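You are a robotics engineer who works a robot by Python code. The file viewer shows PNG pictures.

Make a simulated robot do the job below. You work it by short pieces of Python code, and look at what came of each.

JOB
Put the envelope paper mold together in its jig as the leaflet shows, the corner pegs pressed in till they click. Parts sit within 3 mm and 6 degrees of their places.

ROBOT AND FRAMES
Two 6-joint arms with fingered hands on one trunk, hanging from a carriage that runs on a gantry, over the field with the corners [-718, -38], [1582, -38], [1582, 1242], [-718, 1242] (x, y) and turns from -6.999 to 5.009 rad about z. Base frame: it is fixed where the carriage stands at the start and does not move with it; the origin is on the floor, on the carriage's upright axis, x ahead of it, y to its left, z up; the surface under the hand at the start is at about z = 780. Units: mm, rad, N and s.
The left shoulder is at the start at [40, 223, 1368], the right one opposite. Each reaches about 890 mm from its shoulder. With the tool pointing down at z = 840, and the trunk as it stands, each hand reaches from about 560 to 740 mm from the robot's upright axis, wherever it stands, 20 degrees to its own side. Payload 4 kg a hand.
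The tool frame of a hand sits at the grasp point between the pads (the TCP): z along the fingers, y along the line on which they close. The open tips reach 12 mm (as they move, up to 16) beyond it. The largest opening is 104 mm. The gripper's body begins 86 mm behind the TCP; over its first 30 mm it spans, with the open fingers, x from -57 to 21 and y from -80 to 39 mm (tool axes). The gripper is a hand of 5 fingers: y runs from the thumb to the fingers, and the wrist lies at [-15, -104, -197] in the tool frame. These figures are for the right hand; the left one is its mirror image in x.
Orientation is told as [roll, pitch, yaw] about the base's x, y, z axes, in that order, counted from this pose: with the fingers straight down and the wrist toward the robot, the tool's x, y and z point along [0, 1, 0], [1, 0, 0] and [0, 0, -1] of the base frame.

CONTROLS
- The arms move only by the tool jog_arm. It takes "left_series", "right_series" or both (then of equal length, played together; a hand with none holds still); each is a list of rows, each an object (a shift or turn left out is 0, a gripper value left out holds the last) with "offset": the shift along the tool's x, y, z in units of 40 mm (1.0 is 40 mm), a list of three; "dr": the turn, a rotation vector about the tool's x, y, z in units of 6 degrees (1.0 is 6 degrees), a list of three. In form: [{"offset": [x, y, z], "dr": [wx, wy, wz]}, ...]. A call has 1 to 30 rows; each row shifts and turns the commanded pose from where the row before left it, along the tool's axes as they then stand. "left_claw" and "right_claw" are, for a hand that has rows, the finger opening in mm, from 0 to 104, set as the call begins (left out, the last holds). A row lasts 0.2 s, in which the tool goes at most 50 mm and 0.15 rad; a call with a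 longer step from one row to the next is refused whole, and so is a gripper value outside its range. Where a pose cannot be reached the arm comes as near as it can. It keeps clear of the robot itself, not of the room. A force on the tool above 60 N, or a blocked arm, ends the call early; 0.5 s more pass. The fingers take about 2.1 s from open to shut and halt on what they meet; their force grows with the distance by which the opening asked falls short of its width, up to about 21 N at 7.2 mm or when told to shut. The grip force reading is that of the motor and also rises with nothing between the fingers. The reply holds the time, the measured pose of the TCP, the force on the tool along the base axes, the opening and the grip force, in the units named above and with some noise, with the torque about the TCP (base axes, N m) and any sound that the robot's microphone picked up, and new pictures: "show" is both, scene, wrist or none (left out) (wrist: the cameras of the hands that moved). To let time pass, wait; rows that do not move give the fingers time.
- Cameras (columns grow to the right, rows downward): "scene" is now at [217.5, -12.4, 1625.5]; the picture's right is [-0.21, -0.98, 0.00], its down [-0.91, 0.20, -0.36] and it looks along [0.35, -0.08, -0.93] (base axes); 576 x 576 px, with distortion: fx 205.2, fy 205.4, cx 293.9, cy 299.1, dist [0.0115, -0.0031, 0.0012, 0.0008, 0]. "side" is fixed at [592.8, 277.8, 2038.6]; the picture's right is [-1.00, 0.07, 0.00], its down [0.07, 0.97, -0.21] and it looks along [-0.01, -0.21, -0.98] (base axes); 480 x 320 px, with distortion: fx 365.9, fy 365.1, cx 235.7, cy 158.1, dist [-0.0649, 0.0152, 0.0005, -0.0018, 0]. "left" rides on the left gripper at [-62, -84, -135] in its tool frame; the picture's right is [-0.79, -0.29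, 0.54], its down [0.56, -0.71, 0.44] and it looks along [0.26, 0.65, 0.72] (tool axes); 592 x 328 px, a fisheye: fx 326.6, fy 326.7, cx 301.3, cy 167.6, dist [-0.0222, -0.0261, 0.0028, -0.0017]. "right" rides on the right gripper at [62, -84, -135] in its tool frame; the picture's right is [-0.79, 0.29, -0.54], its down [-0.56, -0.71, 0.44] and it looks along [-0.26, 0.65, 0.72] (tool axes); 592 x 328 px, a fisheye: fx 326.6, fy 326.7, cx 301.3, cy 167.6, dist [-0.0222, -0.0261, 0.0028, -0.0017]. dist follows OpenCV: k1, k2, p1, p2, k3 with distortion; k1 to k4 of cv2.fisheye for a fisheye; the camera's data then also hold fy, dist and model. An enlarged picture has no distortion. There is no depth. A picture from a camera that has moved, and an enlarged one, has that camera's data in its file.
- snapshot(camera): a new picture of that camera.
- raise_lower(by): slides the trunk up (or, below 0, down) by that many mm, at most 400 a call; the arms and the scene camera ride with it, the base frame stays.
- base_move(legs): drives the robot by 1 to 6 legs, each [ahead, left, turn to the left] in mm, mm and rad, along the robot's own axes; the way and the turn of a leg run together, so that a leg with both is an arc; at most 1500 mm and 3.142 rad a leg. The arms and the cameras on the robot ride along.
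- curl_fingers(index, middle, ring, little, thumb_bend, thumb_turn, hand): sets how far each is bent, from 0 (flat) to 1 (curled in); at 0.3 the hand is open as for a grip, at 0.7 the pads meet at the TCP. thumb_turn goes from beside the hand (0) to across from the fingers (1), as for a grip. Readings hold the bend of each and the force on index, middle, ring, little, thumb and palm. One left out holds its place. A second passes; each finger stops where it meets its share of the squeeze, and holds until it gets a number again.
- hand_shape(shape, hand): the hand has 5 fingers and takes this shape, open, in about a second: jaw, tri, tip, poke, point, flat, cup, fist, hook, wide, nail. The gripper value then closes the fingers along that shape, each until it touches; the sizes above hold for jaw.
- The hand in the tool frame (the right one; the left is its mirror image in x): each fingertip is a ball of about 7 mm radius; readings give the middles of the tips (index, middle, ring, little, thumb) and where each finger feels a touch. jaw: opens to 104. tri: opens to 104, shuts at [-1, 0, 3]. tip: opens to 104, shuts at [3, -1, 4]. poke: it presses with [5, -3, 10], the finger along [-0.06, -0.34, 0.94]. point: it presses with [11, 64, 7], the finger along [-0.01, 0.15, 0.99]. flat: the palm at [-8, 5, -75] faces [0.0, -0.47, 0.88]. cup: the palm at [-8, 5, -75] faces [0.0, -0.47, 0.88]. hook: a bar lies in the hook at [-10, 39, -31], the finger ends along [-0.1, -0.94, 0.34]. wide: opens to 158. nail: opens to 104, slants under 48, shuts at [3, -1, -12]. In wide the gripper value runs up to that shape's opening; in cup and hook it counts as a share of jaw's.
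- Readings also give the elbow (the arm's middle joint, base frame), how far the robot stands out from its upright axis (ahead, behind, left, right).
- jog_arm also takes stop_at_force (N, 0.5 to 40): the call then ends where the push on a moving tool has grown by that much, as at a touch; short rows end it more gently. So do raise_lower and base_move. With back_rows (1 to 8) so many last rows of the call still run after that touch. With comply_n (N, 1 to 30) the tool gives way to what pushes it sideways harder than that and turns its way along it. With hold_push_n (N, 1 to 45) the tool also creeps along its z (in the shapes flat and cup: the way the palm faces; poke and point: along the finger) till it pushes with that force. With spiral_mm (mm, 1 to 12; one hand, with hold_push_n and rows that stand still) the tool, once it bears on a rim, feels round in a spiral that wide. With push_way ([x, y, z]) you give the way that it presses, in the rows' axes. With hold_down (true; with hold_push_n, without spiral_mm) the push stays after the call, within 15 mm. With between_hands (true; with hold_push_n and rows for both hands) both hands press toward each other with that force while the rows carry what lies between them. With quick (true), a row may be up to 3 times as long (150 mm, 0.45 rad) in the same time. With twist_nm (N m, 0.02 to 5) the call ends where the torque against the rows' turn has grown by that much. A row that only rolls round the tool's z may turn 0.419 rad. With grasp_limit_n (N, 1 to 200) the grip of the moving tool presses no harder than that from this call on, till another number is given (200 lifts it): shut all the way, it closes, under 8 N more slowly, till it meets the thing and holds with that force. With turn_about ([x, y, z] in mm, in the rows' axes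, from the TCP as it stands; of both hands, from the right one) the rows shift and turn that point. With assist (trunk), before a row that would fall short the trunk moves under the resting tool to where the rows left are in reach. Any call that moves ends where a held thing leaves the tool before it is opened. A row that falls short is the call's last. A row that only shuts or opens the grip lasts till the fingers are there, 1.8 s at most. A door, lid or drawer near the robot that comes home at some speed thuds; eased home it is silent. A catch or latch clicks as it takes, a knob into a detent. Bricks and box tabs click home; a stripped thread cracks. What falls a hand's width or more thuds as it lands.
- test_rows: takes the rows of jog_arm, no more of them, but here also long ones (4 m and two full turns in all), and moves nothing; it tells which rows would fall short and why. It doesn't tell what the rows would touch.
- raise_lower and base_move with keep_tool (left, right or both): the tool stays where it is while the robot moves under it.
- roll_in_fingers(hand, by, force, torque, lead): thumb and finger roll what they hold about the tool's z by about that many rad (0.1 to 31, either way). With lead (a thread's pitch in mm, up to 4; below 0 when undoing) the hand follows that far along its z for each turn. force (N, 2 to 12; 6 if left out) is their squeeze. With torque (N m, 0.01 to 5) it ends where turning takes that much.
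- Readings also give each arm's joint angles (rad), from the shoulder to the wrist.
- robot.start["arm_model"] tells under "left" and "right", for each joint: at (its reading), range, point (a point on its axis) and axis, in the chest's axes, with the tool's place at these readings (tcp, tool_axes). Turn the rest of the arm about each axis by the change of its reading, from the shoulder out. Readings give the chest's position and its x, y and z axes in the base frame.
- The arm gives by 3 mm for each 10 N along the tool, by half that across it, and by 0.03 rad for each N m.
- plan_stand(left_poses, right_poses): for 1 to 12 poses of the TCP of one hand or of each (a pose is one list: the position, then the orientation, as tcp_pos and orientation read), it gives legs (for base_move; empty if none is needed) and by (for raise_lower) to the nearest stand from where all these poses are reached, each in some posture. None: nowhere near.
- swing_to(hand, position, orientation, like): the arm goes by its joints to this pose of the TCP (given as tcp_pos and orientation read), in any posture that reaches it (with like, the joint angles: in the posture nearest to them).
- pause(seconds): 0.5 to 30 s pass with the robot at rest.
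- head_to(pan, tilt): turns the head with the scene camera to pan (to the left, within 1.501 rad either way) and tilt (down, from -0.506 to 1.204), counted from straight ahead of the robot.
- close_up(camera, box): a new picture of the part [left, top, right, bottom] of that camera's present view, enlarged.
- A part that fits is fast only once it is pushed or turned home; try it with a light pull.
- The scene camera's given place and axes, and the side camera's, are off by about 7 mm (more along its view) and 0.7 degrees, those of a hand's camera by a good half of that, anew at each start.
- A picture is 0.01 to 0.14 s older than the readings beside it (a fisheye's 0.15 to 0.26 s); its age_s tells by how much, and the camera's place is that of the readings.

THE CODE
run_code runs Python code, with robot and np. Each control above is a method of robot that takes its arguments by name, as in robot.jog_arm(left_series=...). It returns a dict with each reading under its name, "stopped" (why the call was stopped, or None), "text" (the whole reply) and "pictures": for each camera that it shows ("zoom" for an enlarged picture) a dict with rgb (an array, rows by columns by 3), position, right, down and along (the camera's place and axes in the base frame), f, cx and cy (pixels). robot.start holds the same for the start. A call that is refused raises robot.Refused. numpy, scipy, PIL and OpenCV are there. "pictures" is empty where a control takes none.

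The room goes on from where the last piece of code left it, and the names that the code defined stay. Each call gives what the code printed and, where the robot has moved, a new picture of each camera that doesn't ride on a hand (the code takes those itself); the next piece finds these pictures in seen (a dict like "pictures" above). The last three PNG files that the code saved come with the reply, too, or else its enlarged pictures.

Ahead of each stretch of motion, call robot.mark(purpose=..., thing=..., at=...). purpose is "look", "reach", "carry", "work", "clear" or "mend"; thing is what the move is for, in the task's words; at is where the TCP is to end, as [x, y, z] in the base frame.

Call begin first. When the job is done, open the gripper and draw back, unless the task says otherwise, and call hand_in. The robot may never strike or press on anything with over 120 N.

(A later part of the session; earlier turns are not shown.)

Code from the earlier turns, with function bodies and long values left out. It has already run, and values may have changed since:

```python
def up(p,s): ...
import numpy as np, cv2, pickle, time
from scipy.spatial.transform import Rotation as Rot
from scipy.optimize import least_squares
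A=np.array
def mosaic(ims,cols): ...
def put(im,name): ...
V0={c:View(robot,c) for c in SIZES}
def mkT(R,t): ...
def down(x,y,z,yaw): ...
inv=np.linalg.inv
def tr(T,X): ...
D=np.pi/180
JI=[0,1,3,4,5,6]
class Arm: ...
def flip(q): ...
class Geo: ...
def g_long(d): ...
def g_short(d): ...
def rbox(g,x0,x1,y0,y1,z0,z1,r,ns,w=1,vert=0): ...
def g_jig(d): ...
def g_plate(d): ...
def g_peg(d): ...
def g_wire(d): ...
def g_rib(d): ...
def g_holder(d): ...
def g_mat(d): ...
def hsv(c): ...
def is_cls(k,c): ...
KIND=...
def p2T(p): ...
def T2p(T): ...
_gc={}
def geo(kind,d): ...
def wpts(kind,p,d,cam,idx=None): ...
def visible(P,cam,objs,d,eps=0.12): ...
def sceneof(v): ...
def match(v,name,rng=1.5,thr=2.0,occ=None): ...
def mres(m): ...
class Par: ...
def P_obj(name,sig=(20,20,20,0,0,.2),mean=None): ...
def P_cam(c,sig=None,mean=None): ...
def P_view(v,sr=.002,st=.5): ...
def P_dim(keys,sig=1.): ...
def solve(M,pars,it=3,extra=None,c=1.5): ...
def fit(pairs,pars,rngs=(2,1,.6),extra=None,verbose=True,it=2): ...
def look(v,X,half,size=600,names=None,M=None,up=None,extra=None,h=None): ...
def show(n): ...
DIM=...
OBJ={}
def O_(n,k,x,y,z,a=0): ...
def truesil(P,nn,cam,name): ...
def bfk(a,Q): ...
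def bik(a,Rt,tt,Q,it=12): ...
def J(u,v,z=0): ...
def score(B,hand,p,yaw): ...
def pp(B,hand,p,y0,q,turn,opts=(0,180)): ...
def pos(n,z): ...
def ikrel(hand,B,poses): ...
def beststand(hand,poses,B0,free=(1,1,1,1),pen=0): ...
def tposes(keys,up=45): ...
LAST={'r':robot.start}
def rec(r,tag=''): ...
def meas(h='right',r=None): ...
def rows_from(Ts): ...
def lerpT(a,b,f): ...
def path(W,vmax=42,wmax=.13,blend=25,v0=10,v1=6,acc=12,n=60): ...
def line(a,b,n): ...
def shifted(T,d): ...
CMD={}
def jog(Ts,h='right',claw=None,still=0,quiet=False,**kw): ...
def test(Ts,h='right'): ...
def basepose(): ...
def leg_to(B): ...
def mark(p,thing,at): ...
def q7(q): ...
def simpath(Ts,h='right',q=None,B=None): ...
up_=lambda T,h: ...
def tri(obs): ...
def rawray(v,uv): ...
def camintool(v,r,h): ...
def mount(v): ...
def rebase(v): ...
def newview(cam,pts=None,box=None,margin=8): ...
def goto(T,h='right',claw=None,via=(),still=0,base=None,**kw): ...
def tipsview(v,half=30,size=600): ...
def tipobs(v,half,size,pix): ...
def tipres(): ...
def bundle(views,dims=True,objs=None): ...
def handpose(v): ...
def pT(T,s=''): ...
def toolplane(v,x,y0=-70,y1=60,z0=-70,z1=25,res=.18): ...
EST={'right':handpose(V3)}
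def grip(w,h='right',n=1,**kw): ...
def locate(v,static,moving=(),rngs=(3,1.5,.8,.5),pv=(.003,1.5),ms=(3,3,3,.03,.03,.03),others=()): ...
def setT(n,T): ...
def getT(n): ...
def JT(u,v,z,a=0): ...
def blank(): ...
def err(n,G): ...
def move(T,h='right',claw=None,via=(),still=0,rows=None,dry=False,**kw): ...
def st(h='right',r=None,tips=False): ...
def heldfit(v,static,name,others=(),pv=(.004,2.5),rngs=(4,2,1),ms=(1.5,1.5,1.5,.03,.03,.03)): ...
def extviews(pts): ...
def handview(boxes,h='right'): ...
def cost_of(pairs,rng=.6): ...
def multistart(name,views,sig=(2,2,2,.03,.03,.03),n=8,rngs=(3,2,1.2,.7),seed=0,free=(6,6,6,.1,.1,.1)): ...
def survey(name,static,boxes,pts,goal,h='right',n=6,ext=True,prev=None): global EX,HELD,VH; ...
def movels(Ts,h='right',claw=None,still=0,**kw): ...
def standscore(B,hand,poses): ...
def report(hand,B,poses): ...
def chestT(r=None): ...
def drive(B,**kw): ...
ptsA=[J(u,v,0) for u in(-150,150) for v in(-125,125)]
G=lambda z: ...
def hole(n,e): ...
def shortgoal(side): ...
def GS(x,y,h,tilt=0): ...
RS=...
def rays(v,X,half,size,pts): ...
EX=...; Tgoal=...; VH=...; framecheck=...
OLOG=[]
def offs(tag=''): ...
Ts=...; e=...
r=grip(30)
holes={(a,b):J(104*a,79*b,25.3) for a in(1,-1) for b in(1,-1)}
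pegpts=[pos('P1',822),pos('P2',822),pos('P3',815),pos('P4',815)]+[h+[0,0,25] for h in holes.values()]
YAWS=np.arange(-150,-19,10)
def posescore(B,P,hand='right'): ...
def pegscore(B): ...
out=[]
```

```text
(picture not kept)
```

```python
print(YAWS)
for B in([900,450,-75,1368],[860,460,-68,1368],[930,450,-80,1368]):
    print(B); S=pegscore(B)
    for n,s_ in zip(['P1','P2','P3','P4']+[str(k) for k in holes],S): print('%9s'%n,s_.round(1))
blank()
```

```text
[-150 -140 -130 -120 -110 -100  -90  -80  -70  -60  -50  -40  -30  -20]
[900, 450, -75, 1368]
       P1 [-1.2 -1.2 -1.2 -1.1 -1.  -0.8 -0.5 -0.2  0.3  0.7  1.2  1.5  1.9  2.1]
       P2 [0.5 0.5 0.5 0.5 0.6 0.8 1.  1.2 1.5 1.7 1.9 2.  2.1 1.8]
       P3 [-1.  -1.  -1.  -1.  -1.   0.3  0.6  0.8  0.8  0.6 -1.  -1.  -1.  -1. ]
       P4 [-1.  -1.  -1.  -1.  -1.  -1.   0.2  0.3 -1.  -1.  -1.  -1.  -1.  -1. ]
   (1, 1) [-0.4 -0.3 -0.2  0.1  0.5  1.   1.2  1.1  1.1  1.1  1.1  1.2  1.3  1.4]
  (1, -1) [1.9 2.  2.1 2.3 2.5 2.6 2.5 2.4 2.4 2.3 2.3 2.2 2.2 2.2]
  (-1, 1) [ 1.1  0.7  0.1 -1.  -1.  -1.  -1.  -1.  -1.  -1.  -1.  -1.  -1.  -1. ]
 (-1, -1) [1.7 1.5 1.3 1.  0.7 0.4 0.2 0.1 0.2 0.1 0.4 0.7 1.  1.1]
[860, 460, -68, 1368]
       P1 [-0.9 -1.  -1.  -1.  -0.9 -0.7 -0.5 -0.1  0.3  0.7  1.2  1.6  1.9  2.1]
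       P2 [0.8 0.8 0.8 0.9 0.9 1.1 1.3 1.5 1.7 1.9 2.1 2.2 2.2 2. ]
       P3 [-1.  -1.  -1.  -1.  -1.   0.5  0.8  1.   1.   0.9  0.6 -1.  -1.  -1. ]
       P4 [-1.  -1.  -1.  -1.  -1.   0.5  0.8  0.9  0.8  0.5 -1.  -1.  -1.  -1. ]
   (1, 1) [-0.4 -0.4 -0.3 -0.1  0.3  0.7  1.1  1.   1.   1.   1.   1.   1.1  1.2]
  (1, -1) [1.6 1.9 2.3 2.5 2.5 2.4 2.4 2.3 2.2 2.1 2.1 2.  2.  2. ]
  (-1, 1) [ 0.9  0.5  0.  -1.  -1.  -1.  -1.  -1.  -1.  -1.  -1.  -1.  -1.  -1. ]
 (-1, -1) [ 1.2  1.   0.6 -1.  -1.  -1.  -1.  -1.  -1.  -1.  -1.  -1.  -1.   0.6]
[930, 450, -80, 1368]
       P1 [-1.  -1.2 -1.2 -1.1 -0.9 -0.7 -0.4 -0.   0.4  0.8  1.2  1.6  1.9  2.1]
       P2 [0.4 0.3 0.4 0.4 0.5 0.7 0.8 1.1 1.3 1.6 1.8 1.9 1.8 1.5]
       P3 [-1. -1. -1. -1. -1. -1. -1. -1. -1. -1. -1. -1. -1. -1.]
       P4 [-1. -1. -1. -1. -1. -1. -1. -1. -1. -1. -1. -1. -1. -1.]
   (1, 1) [-0.2 -0.1  0.1  0.4  0.7  1.2  1.3  1.2  1.2  1.2  1.3  1.4  1.5  1.7]
  (1, -1) [1.8 1.9 2.1 2.3 2.4 2.7 2.7 2.6 2.5 2.5 2.4 2.4 2.3 2.1]
  (-1, 1) [ 1.2  0.9  0.5 -1.  -1.  -1.  -1.  -1.  -1.  -1.  -1.  -1.  -1.  -1. ]
 (-1, -1) [2.1 1.9 1.8 1.6 1.4 1.2 1.  0.9 1.  1.2 1.2 1.3 1.3 1.2]
at 95 s; pictures: z.png
```

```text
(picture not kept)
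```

```python
YAWS=np.arange(-190,-19,10); print(YAWS)
for B in(basepose(),[760,480,-52,1368],[800,480,-56,1368]):
    print(B); S=pegscore(B)
    for n,s_ in zip(['P1','P2','P3','P4']+[str(k) for k in holes],S): print('%9s'%n,s_.round(1))
    print('wires',posescore(B,[[944,-19,805,-90],[944,-19,850,-90],[944,-47,805,-90],[944,-47,850,-90],[*J(0,30,20),-109],[*J(0,30,60),-109],[*J(0,-30,20),-109]]).round(1))
blank()
```

```text
[-190 -180 -170 -160 -150 -140 -130 -120 -110 -100  -90  -80  -70  -60  -50  -40  -30  -20]
[ 958.2    563.     -66.765 1368.4  ]
       P1 [0.4 0.8 1.1 1.5 1.5 1.5 1.6 1.8 2.  2.2 2.5 2.7 2.6 2.5 2.4 2.4 2.4 2.3]
       P2 [-1.  -1.  -1.  -1.  -1.   0.6  1.1  1.3  1.5  1.7  1.8  1.7  1.6  1.3  1.   0.3 -1.  -1. ]
       P3 [-1. -1. -1. -1. -1. -1. -1. -1. -1. -1. -1. -1. -1. -1. -1. -1. -1. -1.]
       P4 [-1. -1. -1. -1. -1. -1. -1. -1. -1. -1. -1. -1. -1. -1. -1. -1. -1. -1.]
   (1, 1) [-1.   0.3  0.7  1.1  1.5  1.9  2.2  2.1  2.   1.8  1.6  1.4  1.2  1.1  1.   1.   1.1  1.2]
  (1, -1) [1.1 1.3 1.6 1.9 2.2 2.5 2.6 2.6 2.5 2.4 2.2 2.  1.8 1.7 1.6 1.5 1.3 0.9]
  (-1, 1) [ 0.8  0.6 -1.  -1.  -1.  -1.  -1.  -1.  -1.  -1.  -1.  -1.  -1.  -1.  -1.  -1.  -1.  -1. ]
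 (-1, -1) [ 1.5  1.6  1.6  1.6  1.5  1.4  1.2  1.   0.8  0.6  0.5  0.6  0.9  0.9  0.6 -1.  -1.  -1. ]
wires [0.5 0.4 0.7 0.7 2.  1.5 2. ]
[760, 480, -52, 1368]
       P1 [-1.   0.   0.  -0.1 -0.3 -0.4 -0.4 -0.5 -0.4 -0.3 -0.1  0.1  0.5  0.9  1.3  1.7  1.9  2. ]
       P2 [-1.  -1.   0.8  1.3  1.6  1.6  1.6  1.6  1.7  1.8  1.9  2.1  2.2  2.4  2.6  2.5  2.3  2.2]
       P3 [-1.  -1.  -1.  -1.  -1.  -1.  -1.  -1.  -1.   0.5  0.8  1.   1.2  1.2  1.   0.6 -1.  -1. ]
       P4 [-1.  -1.  -1.  -1.  -1.  -1.  -1.  -1.   0.4  0.8  1.1  1.2  1.3  1.1  0.9  0.3 -1.  -1. ]
   (1, 1) [-1.  -1.   0.  -0.2 -0.3 -0.4 -0.5 -0.4 -0.2  0.1  0.5  1.   0.9  0.9  0.9  0.9  0.9  0.9]
  (1, -1) [-1.  -1.   0.1  0.5  0.9  1.3  1.7  2.1  2.3  2.1  2.   1.8  1.7  1.5  1.4  1.3  1.2  1.3]
  (-1, 1) [-1.   0.1  0.6  0.9  0.8  0.5  0.2 -1.  -1.  -1.  -1.  -1.  -1.  -1.  -1.  -1.  -1.  -1. ]
 (-1, -1) [ 0.7  0.8  0.7  0.5 -1.  -1.  -1.  -1.  -1.  -1.  -1.  -1.  -1.  -1.  -1.  -1.  -1.  -1. ]
wires [-0.8 -1.  -0.5 -0.7  1.7  1.5  2. ]
[800, 480, -56, 1368]
       P1 [-1.   0.2 -0.  -0.2 -0.3 -0.4 -0.4 -0.4 -0.3 -0.2  0.   0.3  0.7  1.1  1.5  1.9  1.9  2. ]
       P2 [-1.  -1.   1.   1.4  1.5  1.5  1.6  1.6  1.7  1.8  1.9  2.1  2.3  2.4  2.6  2.4  2.3  2.1]
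       P3 [-1.  -1.  -1.  -1.  -1.  -1.  -1.  -1.  -1.   0.7  0.9  1.1  1.2  1.2  1.   0.5 -1.  -1. ]
       P4 [-1.  -1.  -1.  -1.  -1.  -1.  -1.  -1.   0.5  0.8  1.1  1.2  1.2  1.   0.7 -1.  -1.  -1. ]
   (1, 1) [-1.  -1.   0.2  0.  -0.1 -0.1 -0.1  0.1  0.3  0.7  1.1  1.   0.9  0.9  0.9  0.9  1.   1. ]
  (1, -1) [-1.  -1.   0.3  0.7  1.1  1.5  1.9  2.3  2.2  2.1  2.   1.8  1.7  1.5  1.4  1.3  1.3  1.4]
  (-1, 1) [ 0.1  0.4  0.9  0.9  0.6  0.2 -1.  -1.  -1.  -1.  -1.  -1.  -1.  -1.  -1.  -1.  -1.  -1. ]
 (-1, -1) [ 0.8  0.9  0.7  0.5 -1.  -1.  -1.  -1.  -1.  -1.  -1.  -1.  -1.  -1.  -1.  -1.  -1.  -1. ]
wires [-0.9 -1.  -0.6 -0.8  1.7  1.5  2. ]
at 95 s; pictures: z.png
```

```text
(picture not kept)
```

```python
PEGOFF=A([-1.5,1.1])
def pegpose(n,yaw,h=34.5):
    p=OBJ[n][1]; T=down(p[0],p[1],p[2]+h,yaw*D); T[:3,3]-=T[:3,:2]@PEGOFF; return T
Tpk=pegpose('P1',-105); Tpre=up_(Tpk,26)
E=EST['right']; via=[up_(E,58),up_(Tpre,28)]
if move(Tpre,via=via,dry=True,blend=28):
    mark('reach','first peg',Tpk)
    r=move(Tpre,via=via,blend=28,v1=3,still=3)
    VH=handview([[0,30,330,328]]); M=locate(VH,['h2','h3','h4','W1','W2','P2'],['P1'],rngs=(4,2,1,.5),pv=(.003,2),ms=(1,1,.3,0,0,0))
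    EX=extviews(ptsA)
    for w,pw in EX: fit([(w,k) for k in('jig','plate')],P_view(w,*pw),rngs=(3,2,1),verbose=False)
    framecheck(['L1','L2','S2','S1'],[w for w,_ in EX])
    put(mosaic([look(VH,OBJ['P1'][1][:3]+[0,0,20],30,600,['P1']),look(EX[0][0],J(0,0,10),160,600)],2),'b.png'); put(up(VH.raw,1.5),'a.png')
```

```text
sim ok True min margin 0.08 min sv 0.323 max step 0.12 end [-0.05  0.14  1.69 -0.29 -1.16  0.76] sv end 0.44
18 rows: every row is in reach
t=99.5 right [787.1  -3.1 847.3] [  -0.63    0.4  -105.02] F [0.1, 0.0, -0.3] Tq [-0.04, -0.03, -0.01] w 31.8 g 0.0 ff [0.0, 0.0, 0.0, 0.0, 0.0, 0.1] stop: None
   > right_mean force: [0.08, 0.17, 0.02]
fit n=317 med=0.66 sigma, 0.048 mm, inl 0.99
   matches [('right', 'h2', 42), ('right', 'h3', 42), ('right', 'h4', 42), ('right', 'W1', 69), ('right', 'W2', 79), ('right', 'P2', 27), ('right', 'P1', 16)] d [ 0.008 -0.     0.002 -0.215  1.276  1.188]
    P1 [784.6   -5.08 786.96] [0. 0. 0.] sd [0.171 0.141 0.287]
   hand vis [786.78  -3.96 846.11] [  -0.41    0.01 -104.85]
   hand read [787.1  -3.1 847.3] [  -0.63    0.4  -105.02]
   error of L1 xyz [-0.49  0.61 -0.9 ] rx ry rz [ 0.3  -0.08  0.02]
   error of L2 xyz [ 0.63  0.43 -0.91] rx ry rz [ 0.19 -0.08 -0.24]
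   error of S2 xyz [ 0.57  0.59 -0.66] rx ry rz [-0.28  0.05  0.03]
   error of S1 xyz [-0.04 -0.18 -0.65] rx ry rz [ 0.03 -0.1  -0.15]
at 100 s; pictures: scene, side, b.png, a.png
```

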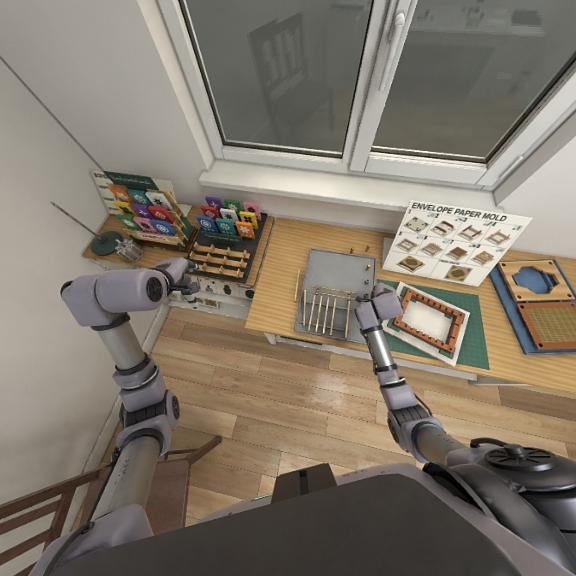

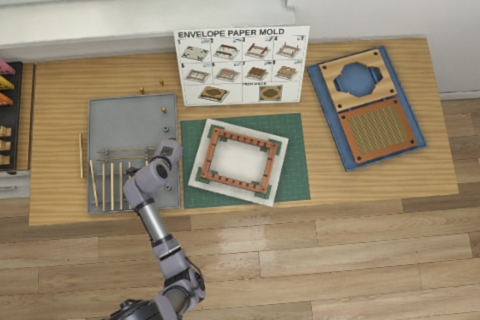

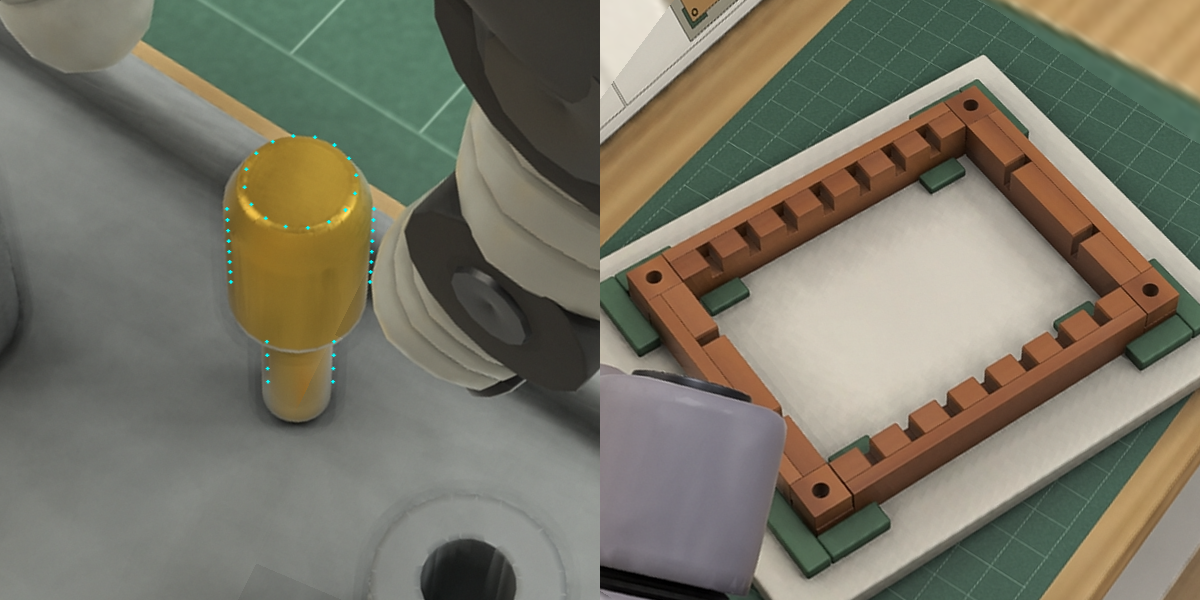

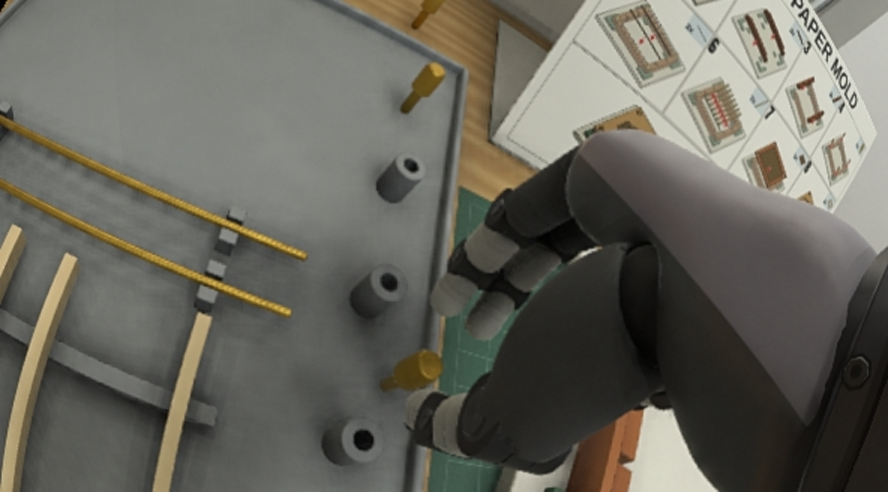

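```python
def g_peg(d):
    g=Geo(); R=d['gR'];r=d['gr'];H=d['gH'];S=d['gS']
    g.sil([0,0,S+1.5],[0,0,H-4.5],8,R); g.sil([0,0,3.5],[0,0,S-1],8,r); g.circ([0,0,H],d['gt'],16,w=.5); g.circ([0,0,S],R-.2,20,w=.7)
    for a in np.arange(12)*np.pi/6: 
        t=A([-np.sin(a),np.cos(a),0]); c=A([np.cos(a),np.sin(a),0])*d['gc']+[0,0,d['gk']]; g.line(c-t*.01,c+t*.01,1,r-d['gc'],w=.6); g.line(c+t*.01,c-t*.01,1,r-d['gc'],w=.6)
    for k in range(3): pass
    g.B(-R*.72,R*.72,-R*.72,R*.72,S,H-.6); g.B(-R*.92,R*.92,-R*.4,R*.4,S,H-4); g.B(-R*.4,R*.4,-R*.92,R*.92,S,H-4); g.B(-r*.7,r*.7,-r*.7,r*.7,1.5,S); return g.done()
DIM.update(gc=1.2,gk=2.3); KIND['peg']=(g_peg,'brass'); _gc.clear()
_is_cls=is_cls
def is_cls(k,c):
    if k=='brass':
        h,s,v=hsv(c); return (h>30)&(h<62)&(s>.36)
    return _is_cls(k,c)
pv=[(v,n) for v in (VH,V0['right'],V0['left'],V0['scene'],V0['side']) for n in('P1','P2')]
pars=P_dim(['gR','gr','gH','gS','gt','gk'],1.)+P_obj('P1',(1,1,.1,0,0,0))+P_obj('P2',(1,1,.1,0,0,0))
M=fit(pv,pars,rngs=(1.2,.8,.5)); print({k:round(float(DIM[k]),2) for k in['gR','gr','gH','gS','gt','gk']}); show('P1')
im0=look(VH,OBJ['P1'][1][:3]+[0,0,20],25,500,['P1'])
EST['right']=handpose(VH); offs()
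Tpk=pegpose('P1',-105)
r=move(Tpk,via=[up_(Tpk,17)],claw=26,vmax=6,blend=5,still=3)
VH=handview([[150,130,330,328]]); M=locate(VH,['h2','h3','W1','W2','P1'],rngs=(3,1.5,1,.5),pv=(.003,2)); EST['right']=handpose(VH); offs()
print('peg in tool',tr(inv(EST['right']),OBJ['P1'][1][:3]+[0,0,31]))
put(mosaic([im0,look(VH,OBJ['P1'][1][:3]+[0,0,25],30,500,['P1'])],2),'b.png')
```

```text
fit n=554 med=0.57 sigma, 0.101 mm, inl 0.89
{'gR': 6.92, 'gr': 3.56, 'gH': 40.68, 'gS': 21.51, 'gt': 5.13, 'gk': 1.8}
P1    [784.58  -5.42 786.92] [0. 0. 0.]
    cmd [785.6   -3.98 848.11] read-cmd [ 1.5   0.88 -0.81] est-cmd [ 1.18  0.02 -2.  ]
t=101.2 right [785.9  -3.8 824.4] [  -0.4    -0.17 -104.97] F [0.6, 0.0, -0.5] Tq [-0.02, -0.03, 0.03] w 26.1 g 0.2 ff [0.0, 0.0, 0.0, 0.0, 0.0, 0.0] stop: None
   > right_mean force: [0.11, -0.18, 0.1]
fit n=155 med=0.89 sigma, 0.066 mm, inl 0.99
   matches [('right', 'h2', 42), ('right', 'h3', 42), ('right', 'W1', 13), ('right', 'W2', 18), ('right', 'P1', 40)] d [ 0.003 -0.001  0.     0.271  0.47   1.274]
   hand vis [785.21  -4.62 823.52] [  -0.31   -0.29 -104.87]
   hand read [785.9  -3.8 824.4] [  -0.4    -0.17 -104.97]
    cmd [785.14  -4.77 823.43] read-cmd [0.76 0.97 0.97] est-cmd [0.07 0.15 0.09]
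peg in tool [-0.37   0.909  5.601]
at 101 s; pictures: scene, side, b.png
```

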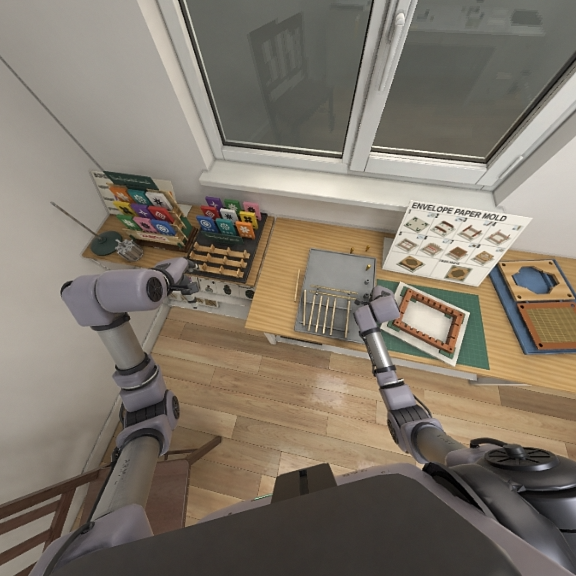

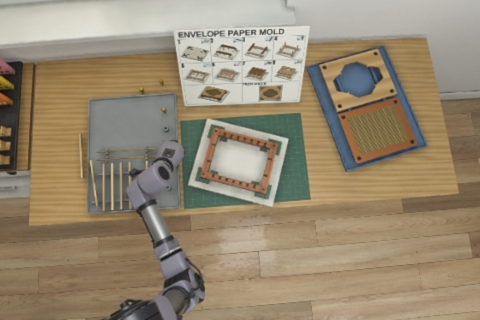

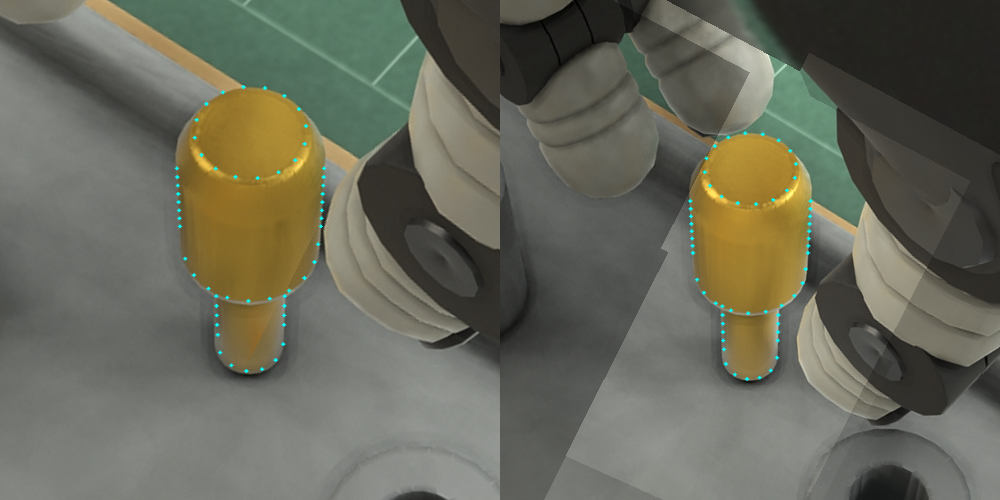

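```python
Tpk=pegpose('P1',-105,34.3)
r=move(Tpk,rows=1)
r=grip(0)
HELD=inv(EST['right'])@getT('P1')
def holeT(a,b):
    s=getT('S1' if a>0 else 'S2'); l=getT('L1' if b>0 else 'L2')
    hs=tr(s,[79*(-b if a>0 else b),0,26]); hl=tr(l,[104*(a if b>0 else -a),0,13]); return hs,hl
def pegT(c,yaw,h):
    """hand pose that puts the held peg upright with its tip h above c"""
    R=down(0,0,0,yaw*D)[:3,:3]; z=R@HELD[:3,2]; ax=np.cross(z,[0,0,1]); R=Rot.from_rotvec(ax).as_matrix()@R
    return mkT(R,A(c)+[0,0,h]-R@HELD[:3,3])
hs,hl=holeT(1,1); print(hs,hl); HC=np.r_[(hs[:2]+hl[:2])/2,hs[2]]; YAW=-122
Th=pegT(HC,YAW,8); via=[up_(EST['right'],62),up_(Th,22)]
if move(Th,via=via,dry=True,blend=22):
    mark('carry','first peg',pegT(HC,YAW,-20))
    r=move(Th,via=via,blend=22,v0=6,v1=3,still=3)
    FR=['jig','plate','L1','L2','S1','S2']
    def pegsurvey(name,c,prev=None,ext=False):
        global VH,HELD,EX
        VH=handview([[60,60,330,328]])
        fit([(VH,k) for k in FR],P_view(VH,.003,2),rngs=(4,2,1,.6),verbose=False)
        EX=[]
        if ext:
            EX=extviews(ptsA)
            for w,pw in EX: fit([(w,k) for k in FR],P_view(w,*pw),rngs=(3,2,1),verbose=False)
        EST['right']=handpose(VH); T0=EST['right']@HELD; setT(name,T0); p0=OBJ[name][1].copy()
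        multistart(name,[VH]+[w for w,_ in EX],n=8,sig=(.7,.7,.7,.04,.04,0),free=(1.5,1.5,1.5,.08,.08,0),rngs=(2,1.2,.7))
        pars=P_obj(name,(3,3,3,.1,.1,0)); g0=tr(T0,[0,0,31])
        M=fit([(v,name) for v in [VH]+[w for w,_ in EX]],pars,rngs=(.8,.5),extra=lambda:(tr(getT(name),[0,0,31])-g0)/A([.7,.7,1.2]))
        HELD=inv(EST['right'])@getT(name); T=getT(name)
        print('   n',[len(m['idx']) for m in M],'tip-hole',(T[:3,3]-c).round(2),'tilt',(T[:2,2]/D).round(1),'grip point in tool',tr(HELD,[0,0,31]).round(2),'axis',(HELD[:2,2]/D).round(1)); offs()
        return T[:3,3]-c
    e=pegsurvey('P1',HC,ext=True)
    put(mosaic([look(VH,HC+[0,0,18],30,600,['P1','S1']),look(EX[1][0],HC+[0,0,18],50,600,['P1'])],2),'b.png')
```

```text
t=101.9 right [786.3  -4.8 823.2] [   0.11    0.23 -104.91] F [-1.3, 0.7, -0.5] Tq [0.02, -0.01, 0.0] w 26.1 g 0.0 ff [0.0, 0.1, 0.1, 0.0, 0.0, 0.1] stop: None
t=103.2 right [786.3  -4.8 823.1] [   0.17    0.23 -104.91] F [0.5, 1.7, -0.2] Tq [0.03, 0.02, 0.0] w 5.4 g 14.8 ff [1.5, 3.1, 0.0, 0.1, 4.4, 0.1] stop: None
   > right_mean force: [-0.23, -0.11, 0.04]
   > right_touch: [[2.3, 5.6, 4.0], [-7.5, 5.1, 3.6], -, -, [-1.6, -6.9, 3.5]]
   tips [[6.5, 9.8, 4.1], [-9.9, 9.7, 4.2], [-25.9, -7.0, -56.6], [-42.1, -9.8, -62.2], [-0.4, -13.6, 2.8]] chest [958.2, 563.0, 1368.4]
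[675.563  61.78  820.253] [675.229  62.413 807.287]
sim ok True min margin 0.54 min sv 0.349 max step 0.12 end [-0.34  0.4   1.91 -0.21 -1.28  1.19] sv end 0.38
9 rows: every row is in reach
t=105.9 right [675.   61.3 862.4] [  -0.11    0.4  -122.33] F [0.1, 0.7, -0.3] Tq [0.0, 0.01, -0.04] w 2.9 g 14.3 ff [5.8, 11.7, 0.1, 0.1, 16.0, 0.0] stop: None
   > right_mean force: [-0.04, -0.34, -0.71]
   > right_touch: [[2.9, 5.5, 2.4], [-6.5, 5.9, 3.7], -, -, [-1.6, -6.2, 3.2]]
   starts [20, 19, 18, 17, 17, 16, 14, 13]
fit n=30 med=1.24 sigma, 0.130 mm, inl 0.90
   n [26, 4] tip-hole [1.04 2.94 8.73] tilt [-4.2 -3.5] grip point in tool [-2.2   0.67  3.24] axis [-1.7  4.7]
    cmd [677.18  62.08 862.46] read-cmd [-2.18 -0.78 -0.06] est-cmd [-0.82  0.41  0.62]
at 106 s; pictures: scene, side, b.png
```

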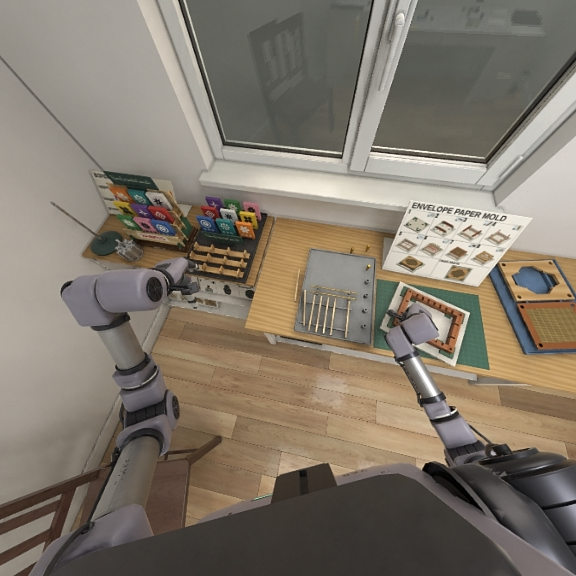

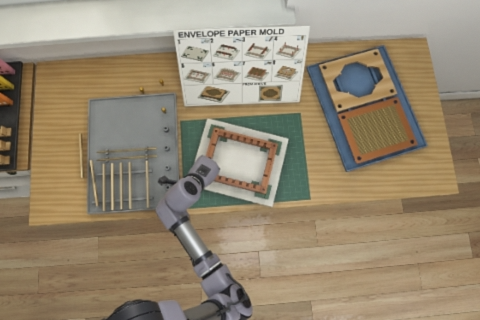

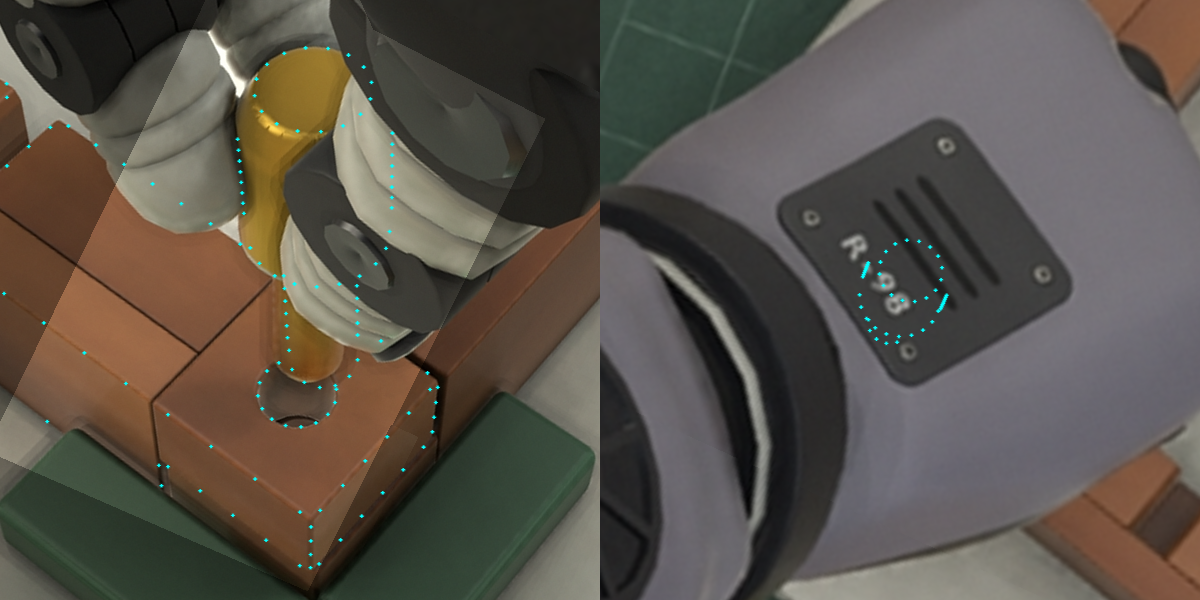

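```python
def pegmanual(name,X,half,size,top,tip,c):
    global HELD
    look(VH,X,half,size); r1=look.ray(*top); r2=look.ray(*tip); E=EST['right']; p=OBJ[name][1]
    def f(x):
        T=p2T(np.r_[x,p[5]]); a=tr(T,[0,0,DIM['gH']]); b=tr(T,[0,0,3.]); g=tr(inv(E),tr(T,[0,0,31]))
        return np.r_[np.cross(a-r1[0],r1[1])/.15,np.cross(b-r2[0],r2[1])/.15,(g-[-2,.3,3.4])/[.5,.5,2]]
    s=least_squares(f,p[:5]); p[:5]=s.x; T=getT(name); HELD=inv(E)@T
    print('   cost %.1f'%s.cost,'tip-hole',(T[:3,3]-c).round(2),'tilt',(T[:2,2]/D).round(1),'grip point in tool',tr(HELD,[0,0,31]).round(2),'axis',(HELD[:2,2]/D).round(1))
pegmanual('P1',HC+[0,0,18],30,600,(310,88),(309,351),HC)
put(mosaic([look(VH,HC+[0,0,18],22,700,['P1']),look(VH,HC+[0,0,18],22,700)],2),'b.png')
```

```text
cost 0.7 tip-hole [2.2  1.81 9.14] tilt [-5.4 -2. ] grip point in tool [-1.58  0.67  2.84] axis [-3.5  4.1]
at 106 s; pictures: b.png
```

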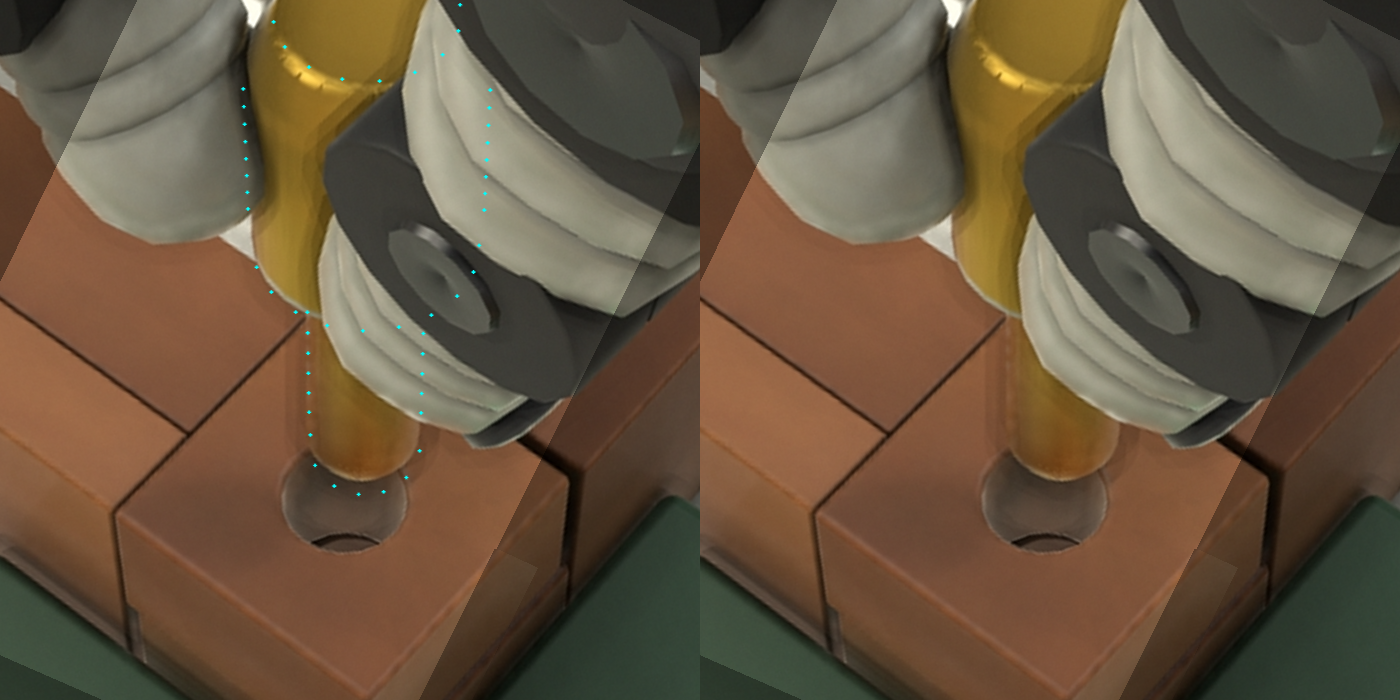

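```python
def is_cls(k,c):
    if k=='brass':
        h,s,v=hsv(c); return (h>24)&(h<62)&(s>.36)
    return _is_cls(k,c)
def pegpolish(name,c):
    global HELD
    E=EST['right']; pars=P_obj(name,(3,3,3,.1,.1,0))
    M=fit([(VH,name)],pars,rngs=(1.1,.7,.4),extra=lambda:(tr(inv(E),tr(getT(name),[0,0,31]))-[-1.9,.4,3.4])/A([.5,.5,2]))
    T=getT(name); HELD=inv(E)@T
    print('   tip-hole',(T[:3,3]-c).round(2),'tilt',(T[:2,2]/D).round(1),'grip point in tool',tr(HELD,[0,0,31]).round(2),'axis',(HELD[:2,2]/D).round(1)); return T[:3,3]-c
pegpolish('P1',HC); im0=look(VH,HC+[0,0,18],30,500,['P1'])
r=move(pegT(HC,YAW,2.5),vmax=4,still=3)
def pegsurvey(name,c):
    global VH
    VH=handview([[60,60,330,328]])
    fit([(VH,k) for k in FR],P_view(VH,.003,2),rngs=(4,2,1,.6),verbose=False)
    EST['right']=handpose(VH); setT(name,EST['right']@HELD); e=pegpolish(name,c); offs(); return e
e=pegsurvey('P1',HC)
put(mosaic([im0,look(VH,HC+[0,0,14],26,500,['P1','S1']),look(VH,HC+[0,0,5],12,500)],3),'b.png')
```

```text
fit n=26 med=0.27 sigma, 0.026 mm, inl 1.00
   tip-hole [1.34 1.22 9.28] tilt [-3.9 -0.8] grip point in tool [-1.66  0.61  2.61] axis [-2.9  2.2]
t=107.0 right [675.3  61.7 856.3] [  -2.98   -2.29 -121.75] F [-0.3, -0.1, 0.3] Tq [-0.01, 0.02, -0.02] w 2.9 g 14.8 ff [5.6, 12.2, 0.0, 0.0, 16.3, 0.1] stop: None
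   > right_mean force: [-0.12, -0.03, 0.66]
   > right_touch: [[2.7, 6.3, 3.3], [-6.9, 5.8, 4.7], -, -, [-2.0, -5.9, 3.2]]
fit n=26 med=0.23 sigma, 0.020 mm, inl 1.00
   tip-hole [-0.21  0.22  2.81] tilt [ 0.2 -0.5] grip point in tool [-1.66  0.63  2.57] axis [-2.6  2.5]
    cmd [678.11  61.33 855.63] read-cmd [-2.81  0.37  0.67] est-cmd [-0.92  0.4   0.88]
at 107 s; pictures: scene, side, b.png
```

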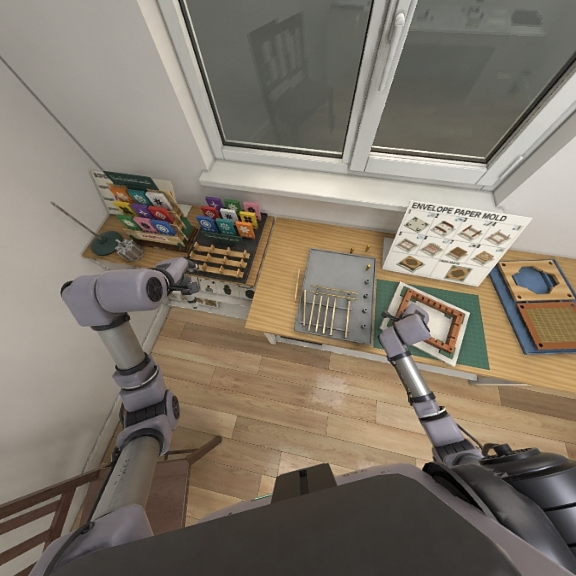

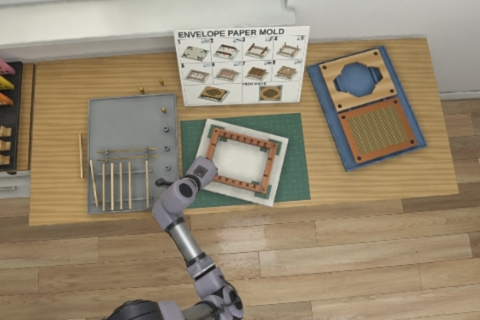

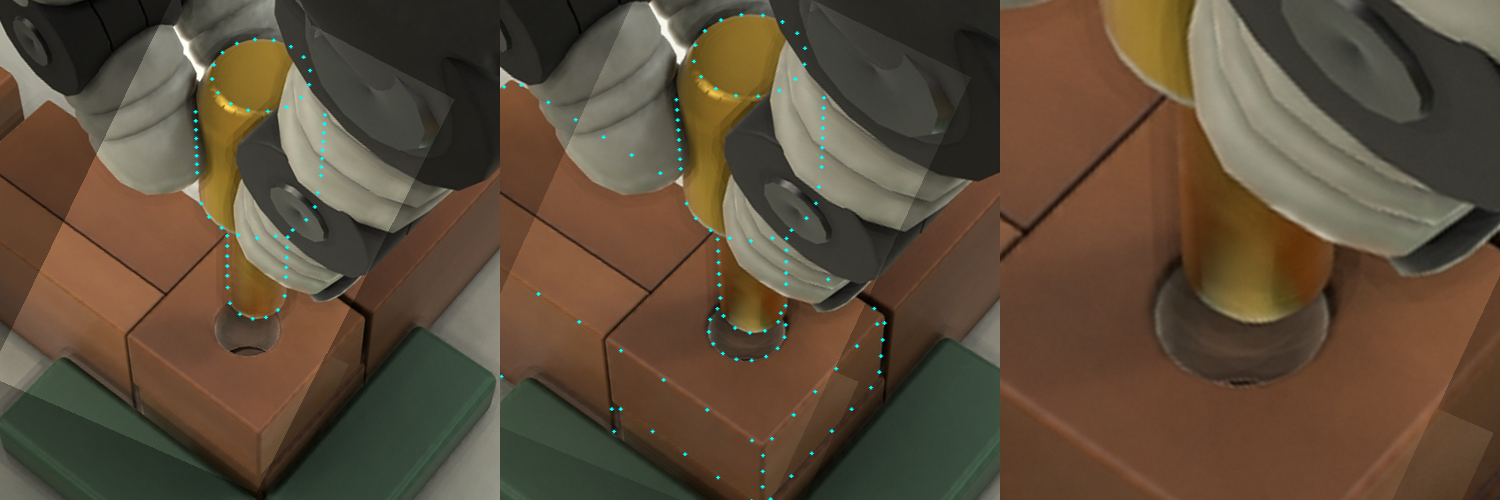

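```python
mark('work','first peg',pegT(HC,YAW,-21.5))
Ts=[pegT(HC+[.1,-.15,0],YAW,h) for h in(1,-1,-3.5,-6.5,-9.5,-12,-14,-16,-18,-20,-21.5,-23)]
r=movels(Ts,still=3,stop_at_force=8)
if r['stopped']: r=rec(robot.pause(seconds=.5)); st()
e=pegsurvey('P1',HC)
put(mosaic([look(VH,HC+[0,0,10],26,600,['P1','S1'])],1),'b.png')
```

```text
t=108.3 right [677.5  60.6 855.6] [  -2.69   -2.69 -121.81] F [0.2, -0.2, 1.8] Tq [-0.01, 0.04, 0.0] w 3.0 g 21.0 ff [7.3, 16.9, 0.1, 0.0, 21.7, 0.0] stop: stopped in row 4 (right hand): the force on the tool changed by as much as was asked; the commanded pose now lies on the row's line, as far along as the tool got
   > right_touch: [[2.6, 4.9, 2.8], [-7.1, 5.4, 4.9], -, -, [-2.2, -6.1, 3.6]]
   > stopped in row 4 (right hand): the force on the tool changed by as much as was asked; the commanded pose now lies on the row's line, as far along as the tool got
t=108.8 right [677.5  60.7 855.6] [  -2.69   -2.69 -121.81] F [0.4, 0.2, 3.1] Tq [0.0, 0.03, -0.01] w 3.0 g 21.2 ff [7.3, 16.9, 0.0, 0.0, 21.7, 0.1] stop: None
   > right_mean force: [-0.05, -0.54, 2.1]
   > right_touch: [[2.7, 4.4, 2.7], [-7.0, 6.2, 4.9], -, -, [-2.0, -6.0, 2.8]]
fit n=26 med=0.31 sigma, 0.021 mm, inl 1.00
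   tip-hole [-0.33  0.12  2.15] tilt [ 1.2 -1.4] grip point in tool [-1.96  0.44  2.44] axis [-0.9  3.1]
    cmd [677.5  60.6 855.6] read-cmd [0.  0.1 0. ] est-cmd [0.26 0.25 0.11]
at 109 s; pictures: scene, side, b.png
```

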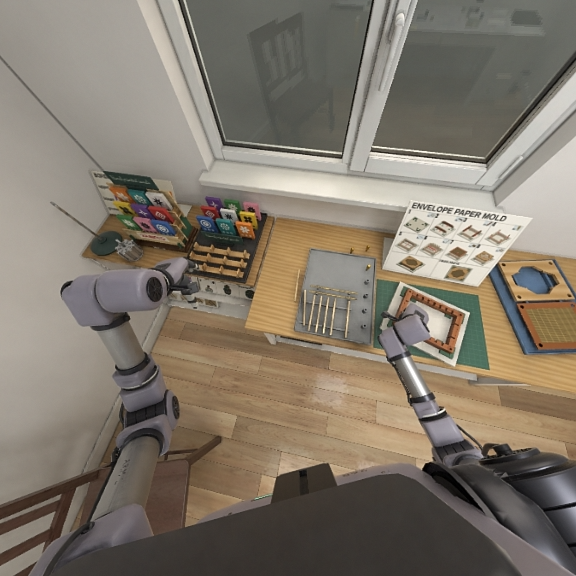

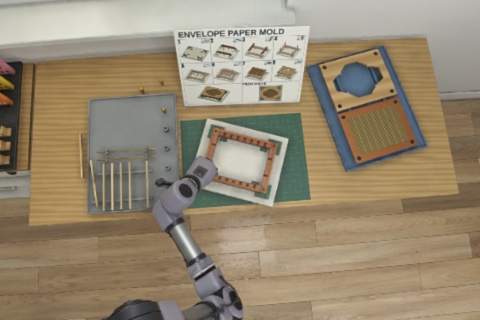

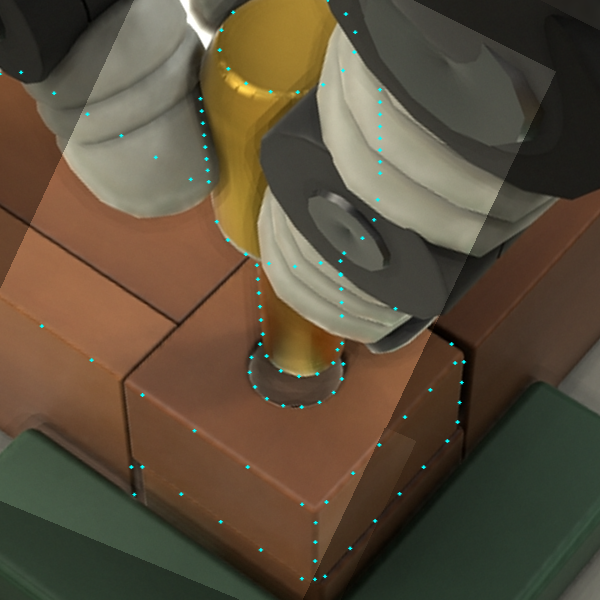

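```python
def slide_on_ray(name,ztip):
    global HELD
    R,cam=VH.pose(); T=getT(name); c=tr(T,[0,0,15]); d=(c-cam)/np.linalg.norm(c-cam); T[:3,3]+=d*(ztip-T[2,3])/d[2]; setT(name,T); HELD=inv(EST['right'])@T
    print('   tip-hole',(T[:3,3]-HC).round(2),'grip point',tr(HELD,[0,0,31]).round(2))
slide_on_ray('P1',HC[2]+.5)
HC[:2]=hs[:2]*.7+hl[:2]*.3
E=EST['right']; tip=getT('P1')[:3,3]; o=np.r_[HC[:2]-tip[:2],0]; print(o)
Ts=[shifted(E,[0,0,1.5]),shifted(E,o+[0,0,1.5]),shifted(E,o+[0,0,.5])]+[shifted(E,o+[0,0,h]) for h in(-1.5,-4,-7,-10,-12.5,-14.5,-16.5,-18.5,-20.5,-22,-23.5)]
r=movels(Ts,still=3,stop_at_force=8)
if r['stopped']: r=rec(robot.pause(seconds=.5)); st()
GP=tr(HELD,[0,0,31])
def pegpolish(name,c):
    global HELD
    E=EST['right']; pars=P_obj(name,(3,3,3,.1,.1,0))
    M=fit([(VH,name)],pars,rngs=(1.1,.7,.4),extra=lambda:(tr(inv(E),tr(getT(name),[0,0,31]))-GP)/A([.4,.4,2]))
    T=getT(name); HELD=inv(E)@T
    print('   tip-hole',(T[:3,3]-c).round(2),'tilt',(T[:2,2]/D).round(1),'grip point in tool',tr(HELD,[0,0,31]).round(2),'axis',(HELD[:2,2]/D).round(1)); return T[:3,3]-c
e=pegsurvey('P1',HC)
put(mosaic([look(VH,HC+[0,0,10],26,600,['P1','S1'])],1),'b.png')
```

```text
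tip-hole [-1.55 -0.31  0.5 ] grip point [-2.69  1.38  4.17]
[1.614 0.182 0.   ]
t=111.8 right [679.2  59.2 840.2] [  -2.58   -2.69 -121.7 ] F [-0.7, 0.6, 0.0] Tq [-0.02, 0.03, 0.0] w 3.7 g 20.9 ff [7.0, 17.3, 0.0, 0.0, 21.5, 0.1] stop: stopped in row 12 (right hand): the force on the tool changed by as much as was asked; the commanded pose now lies on the row's line, as far along as the tool got
   > right_touch: [[2.6, 4.9, 3.0], [-7.1, 5.9, 4.7], -, -, [-2.2, -5.5, 3.1]]
   > stopped in row 12 (right hand): the force on the tool changed by as much as was asked; the commanded pose now lies on the row's line, as far along as the tool got
t=112.3 right [680.1  61.4 841.1] [  -2.58   -2.69 -121.7 ] F [-0.3, -0.4, -0.4] Tq [-0.01, -0.04, 0.01] w 4.2 g 13.9 ff [5.0, 13.7, 0.0, 0.1, 15.3, 0.1] stop: None
   > right_mean force: [-0.11, 0.48, -0.19]
   > right_touch: [[1.5, 4.3, 2.7], [-7.2, 6.9, 5.1], -, -, [-0.7, -6.2, 2.5]]
fit n=17 med=0.63 sigma, 0.063 mm, inl 1.00
   tip-hole [  0.64  -0.59 -14.3 ] tilt [ 0.5 -1.5] grip point in tool [-2.71  1.35  4.  ] axis [-1.4  3.5]
    cmd [679.2  59.2 840.2] read-cmd [0.9 2.2 0.9] est-cmd [0.44 1.14 0.55]
at 112 s; pictures: scene, side, b.png
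```

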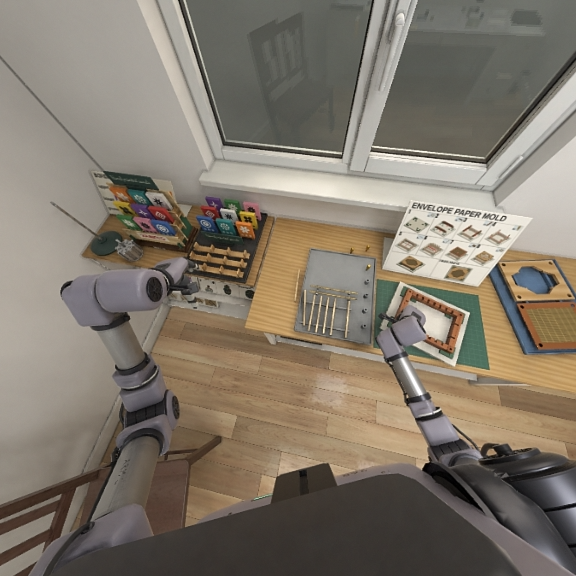

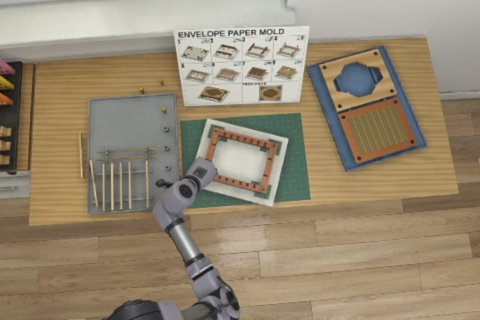

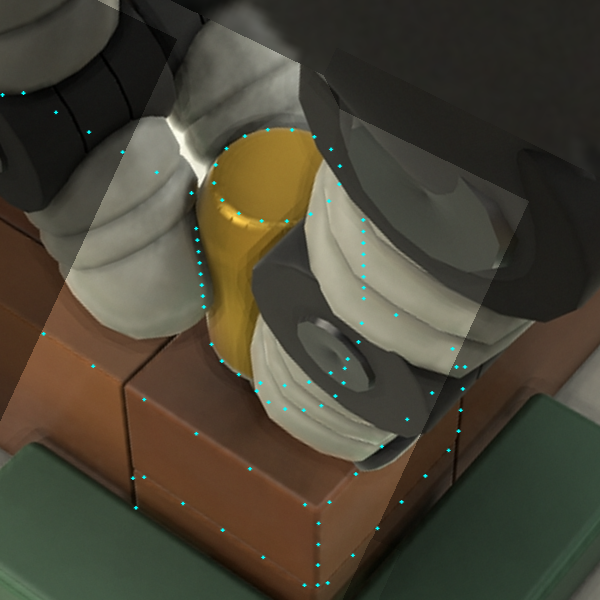

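```python
def press(n,rows=8,h='right',**kw):
    way=[float(x) for x in meas(h)[:3,:3].T@A([0,0,-1.])]; z0=meas(h)[2,3]
    r=movels([EST[h].copy()]*rows,h,hold_push_n=n,push_way=way,**kw); print('   sank %.1f'%(z0-meas(h)[2,3])); return r
r=press(14,8)
e=pegsurvey('P1',HC)
put(mosaic([look(VH,HC+[0,0,10],26,600,['P1','S1'])],1),'b.png')
```

```text
t=114.0 right [679.   59.5 837.2] [  -2.81   -3.04 -121.75] F [-0.2, 2.3, 13.1] Tq [0.06, 0.02, 0.01] w 4.4 g 21.1 ff [7.2, 19.5, 0.1, 0.0, 24.3, 0.0] stop: None
   > right_mean force: [-0.49, 2.29, 11.7]
   > right_touch: [[2.9, 4.2, 3.4], [-7.4, 5.9, 4.9], -, -, [-1.8, -6.8, 3.0]]
   sank 3.9
fit n=17 med=0.71 sigma, 0.065 mm, inl 1.00
   tip-hole [  0.05  -0.82 -16.35] tilt [ 1.2 -2.3] grip point in tool [-2.94  1.2   3.39] axis [-0.5  4.2]
    cmd [679.   59.5 837.2] read-cmd [0. 0. 0.] est-cmd [ 0.5  -0.07  0.86]
at 114 s; pictures: scene, side, b.png
```

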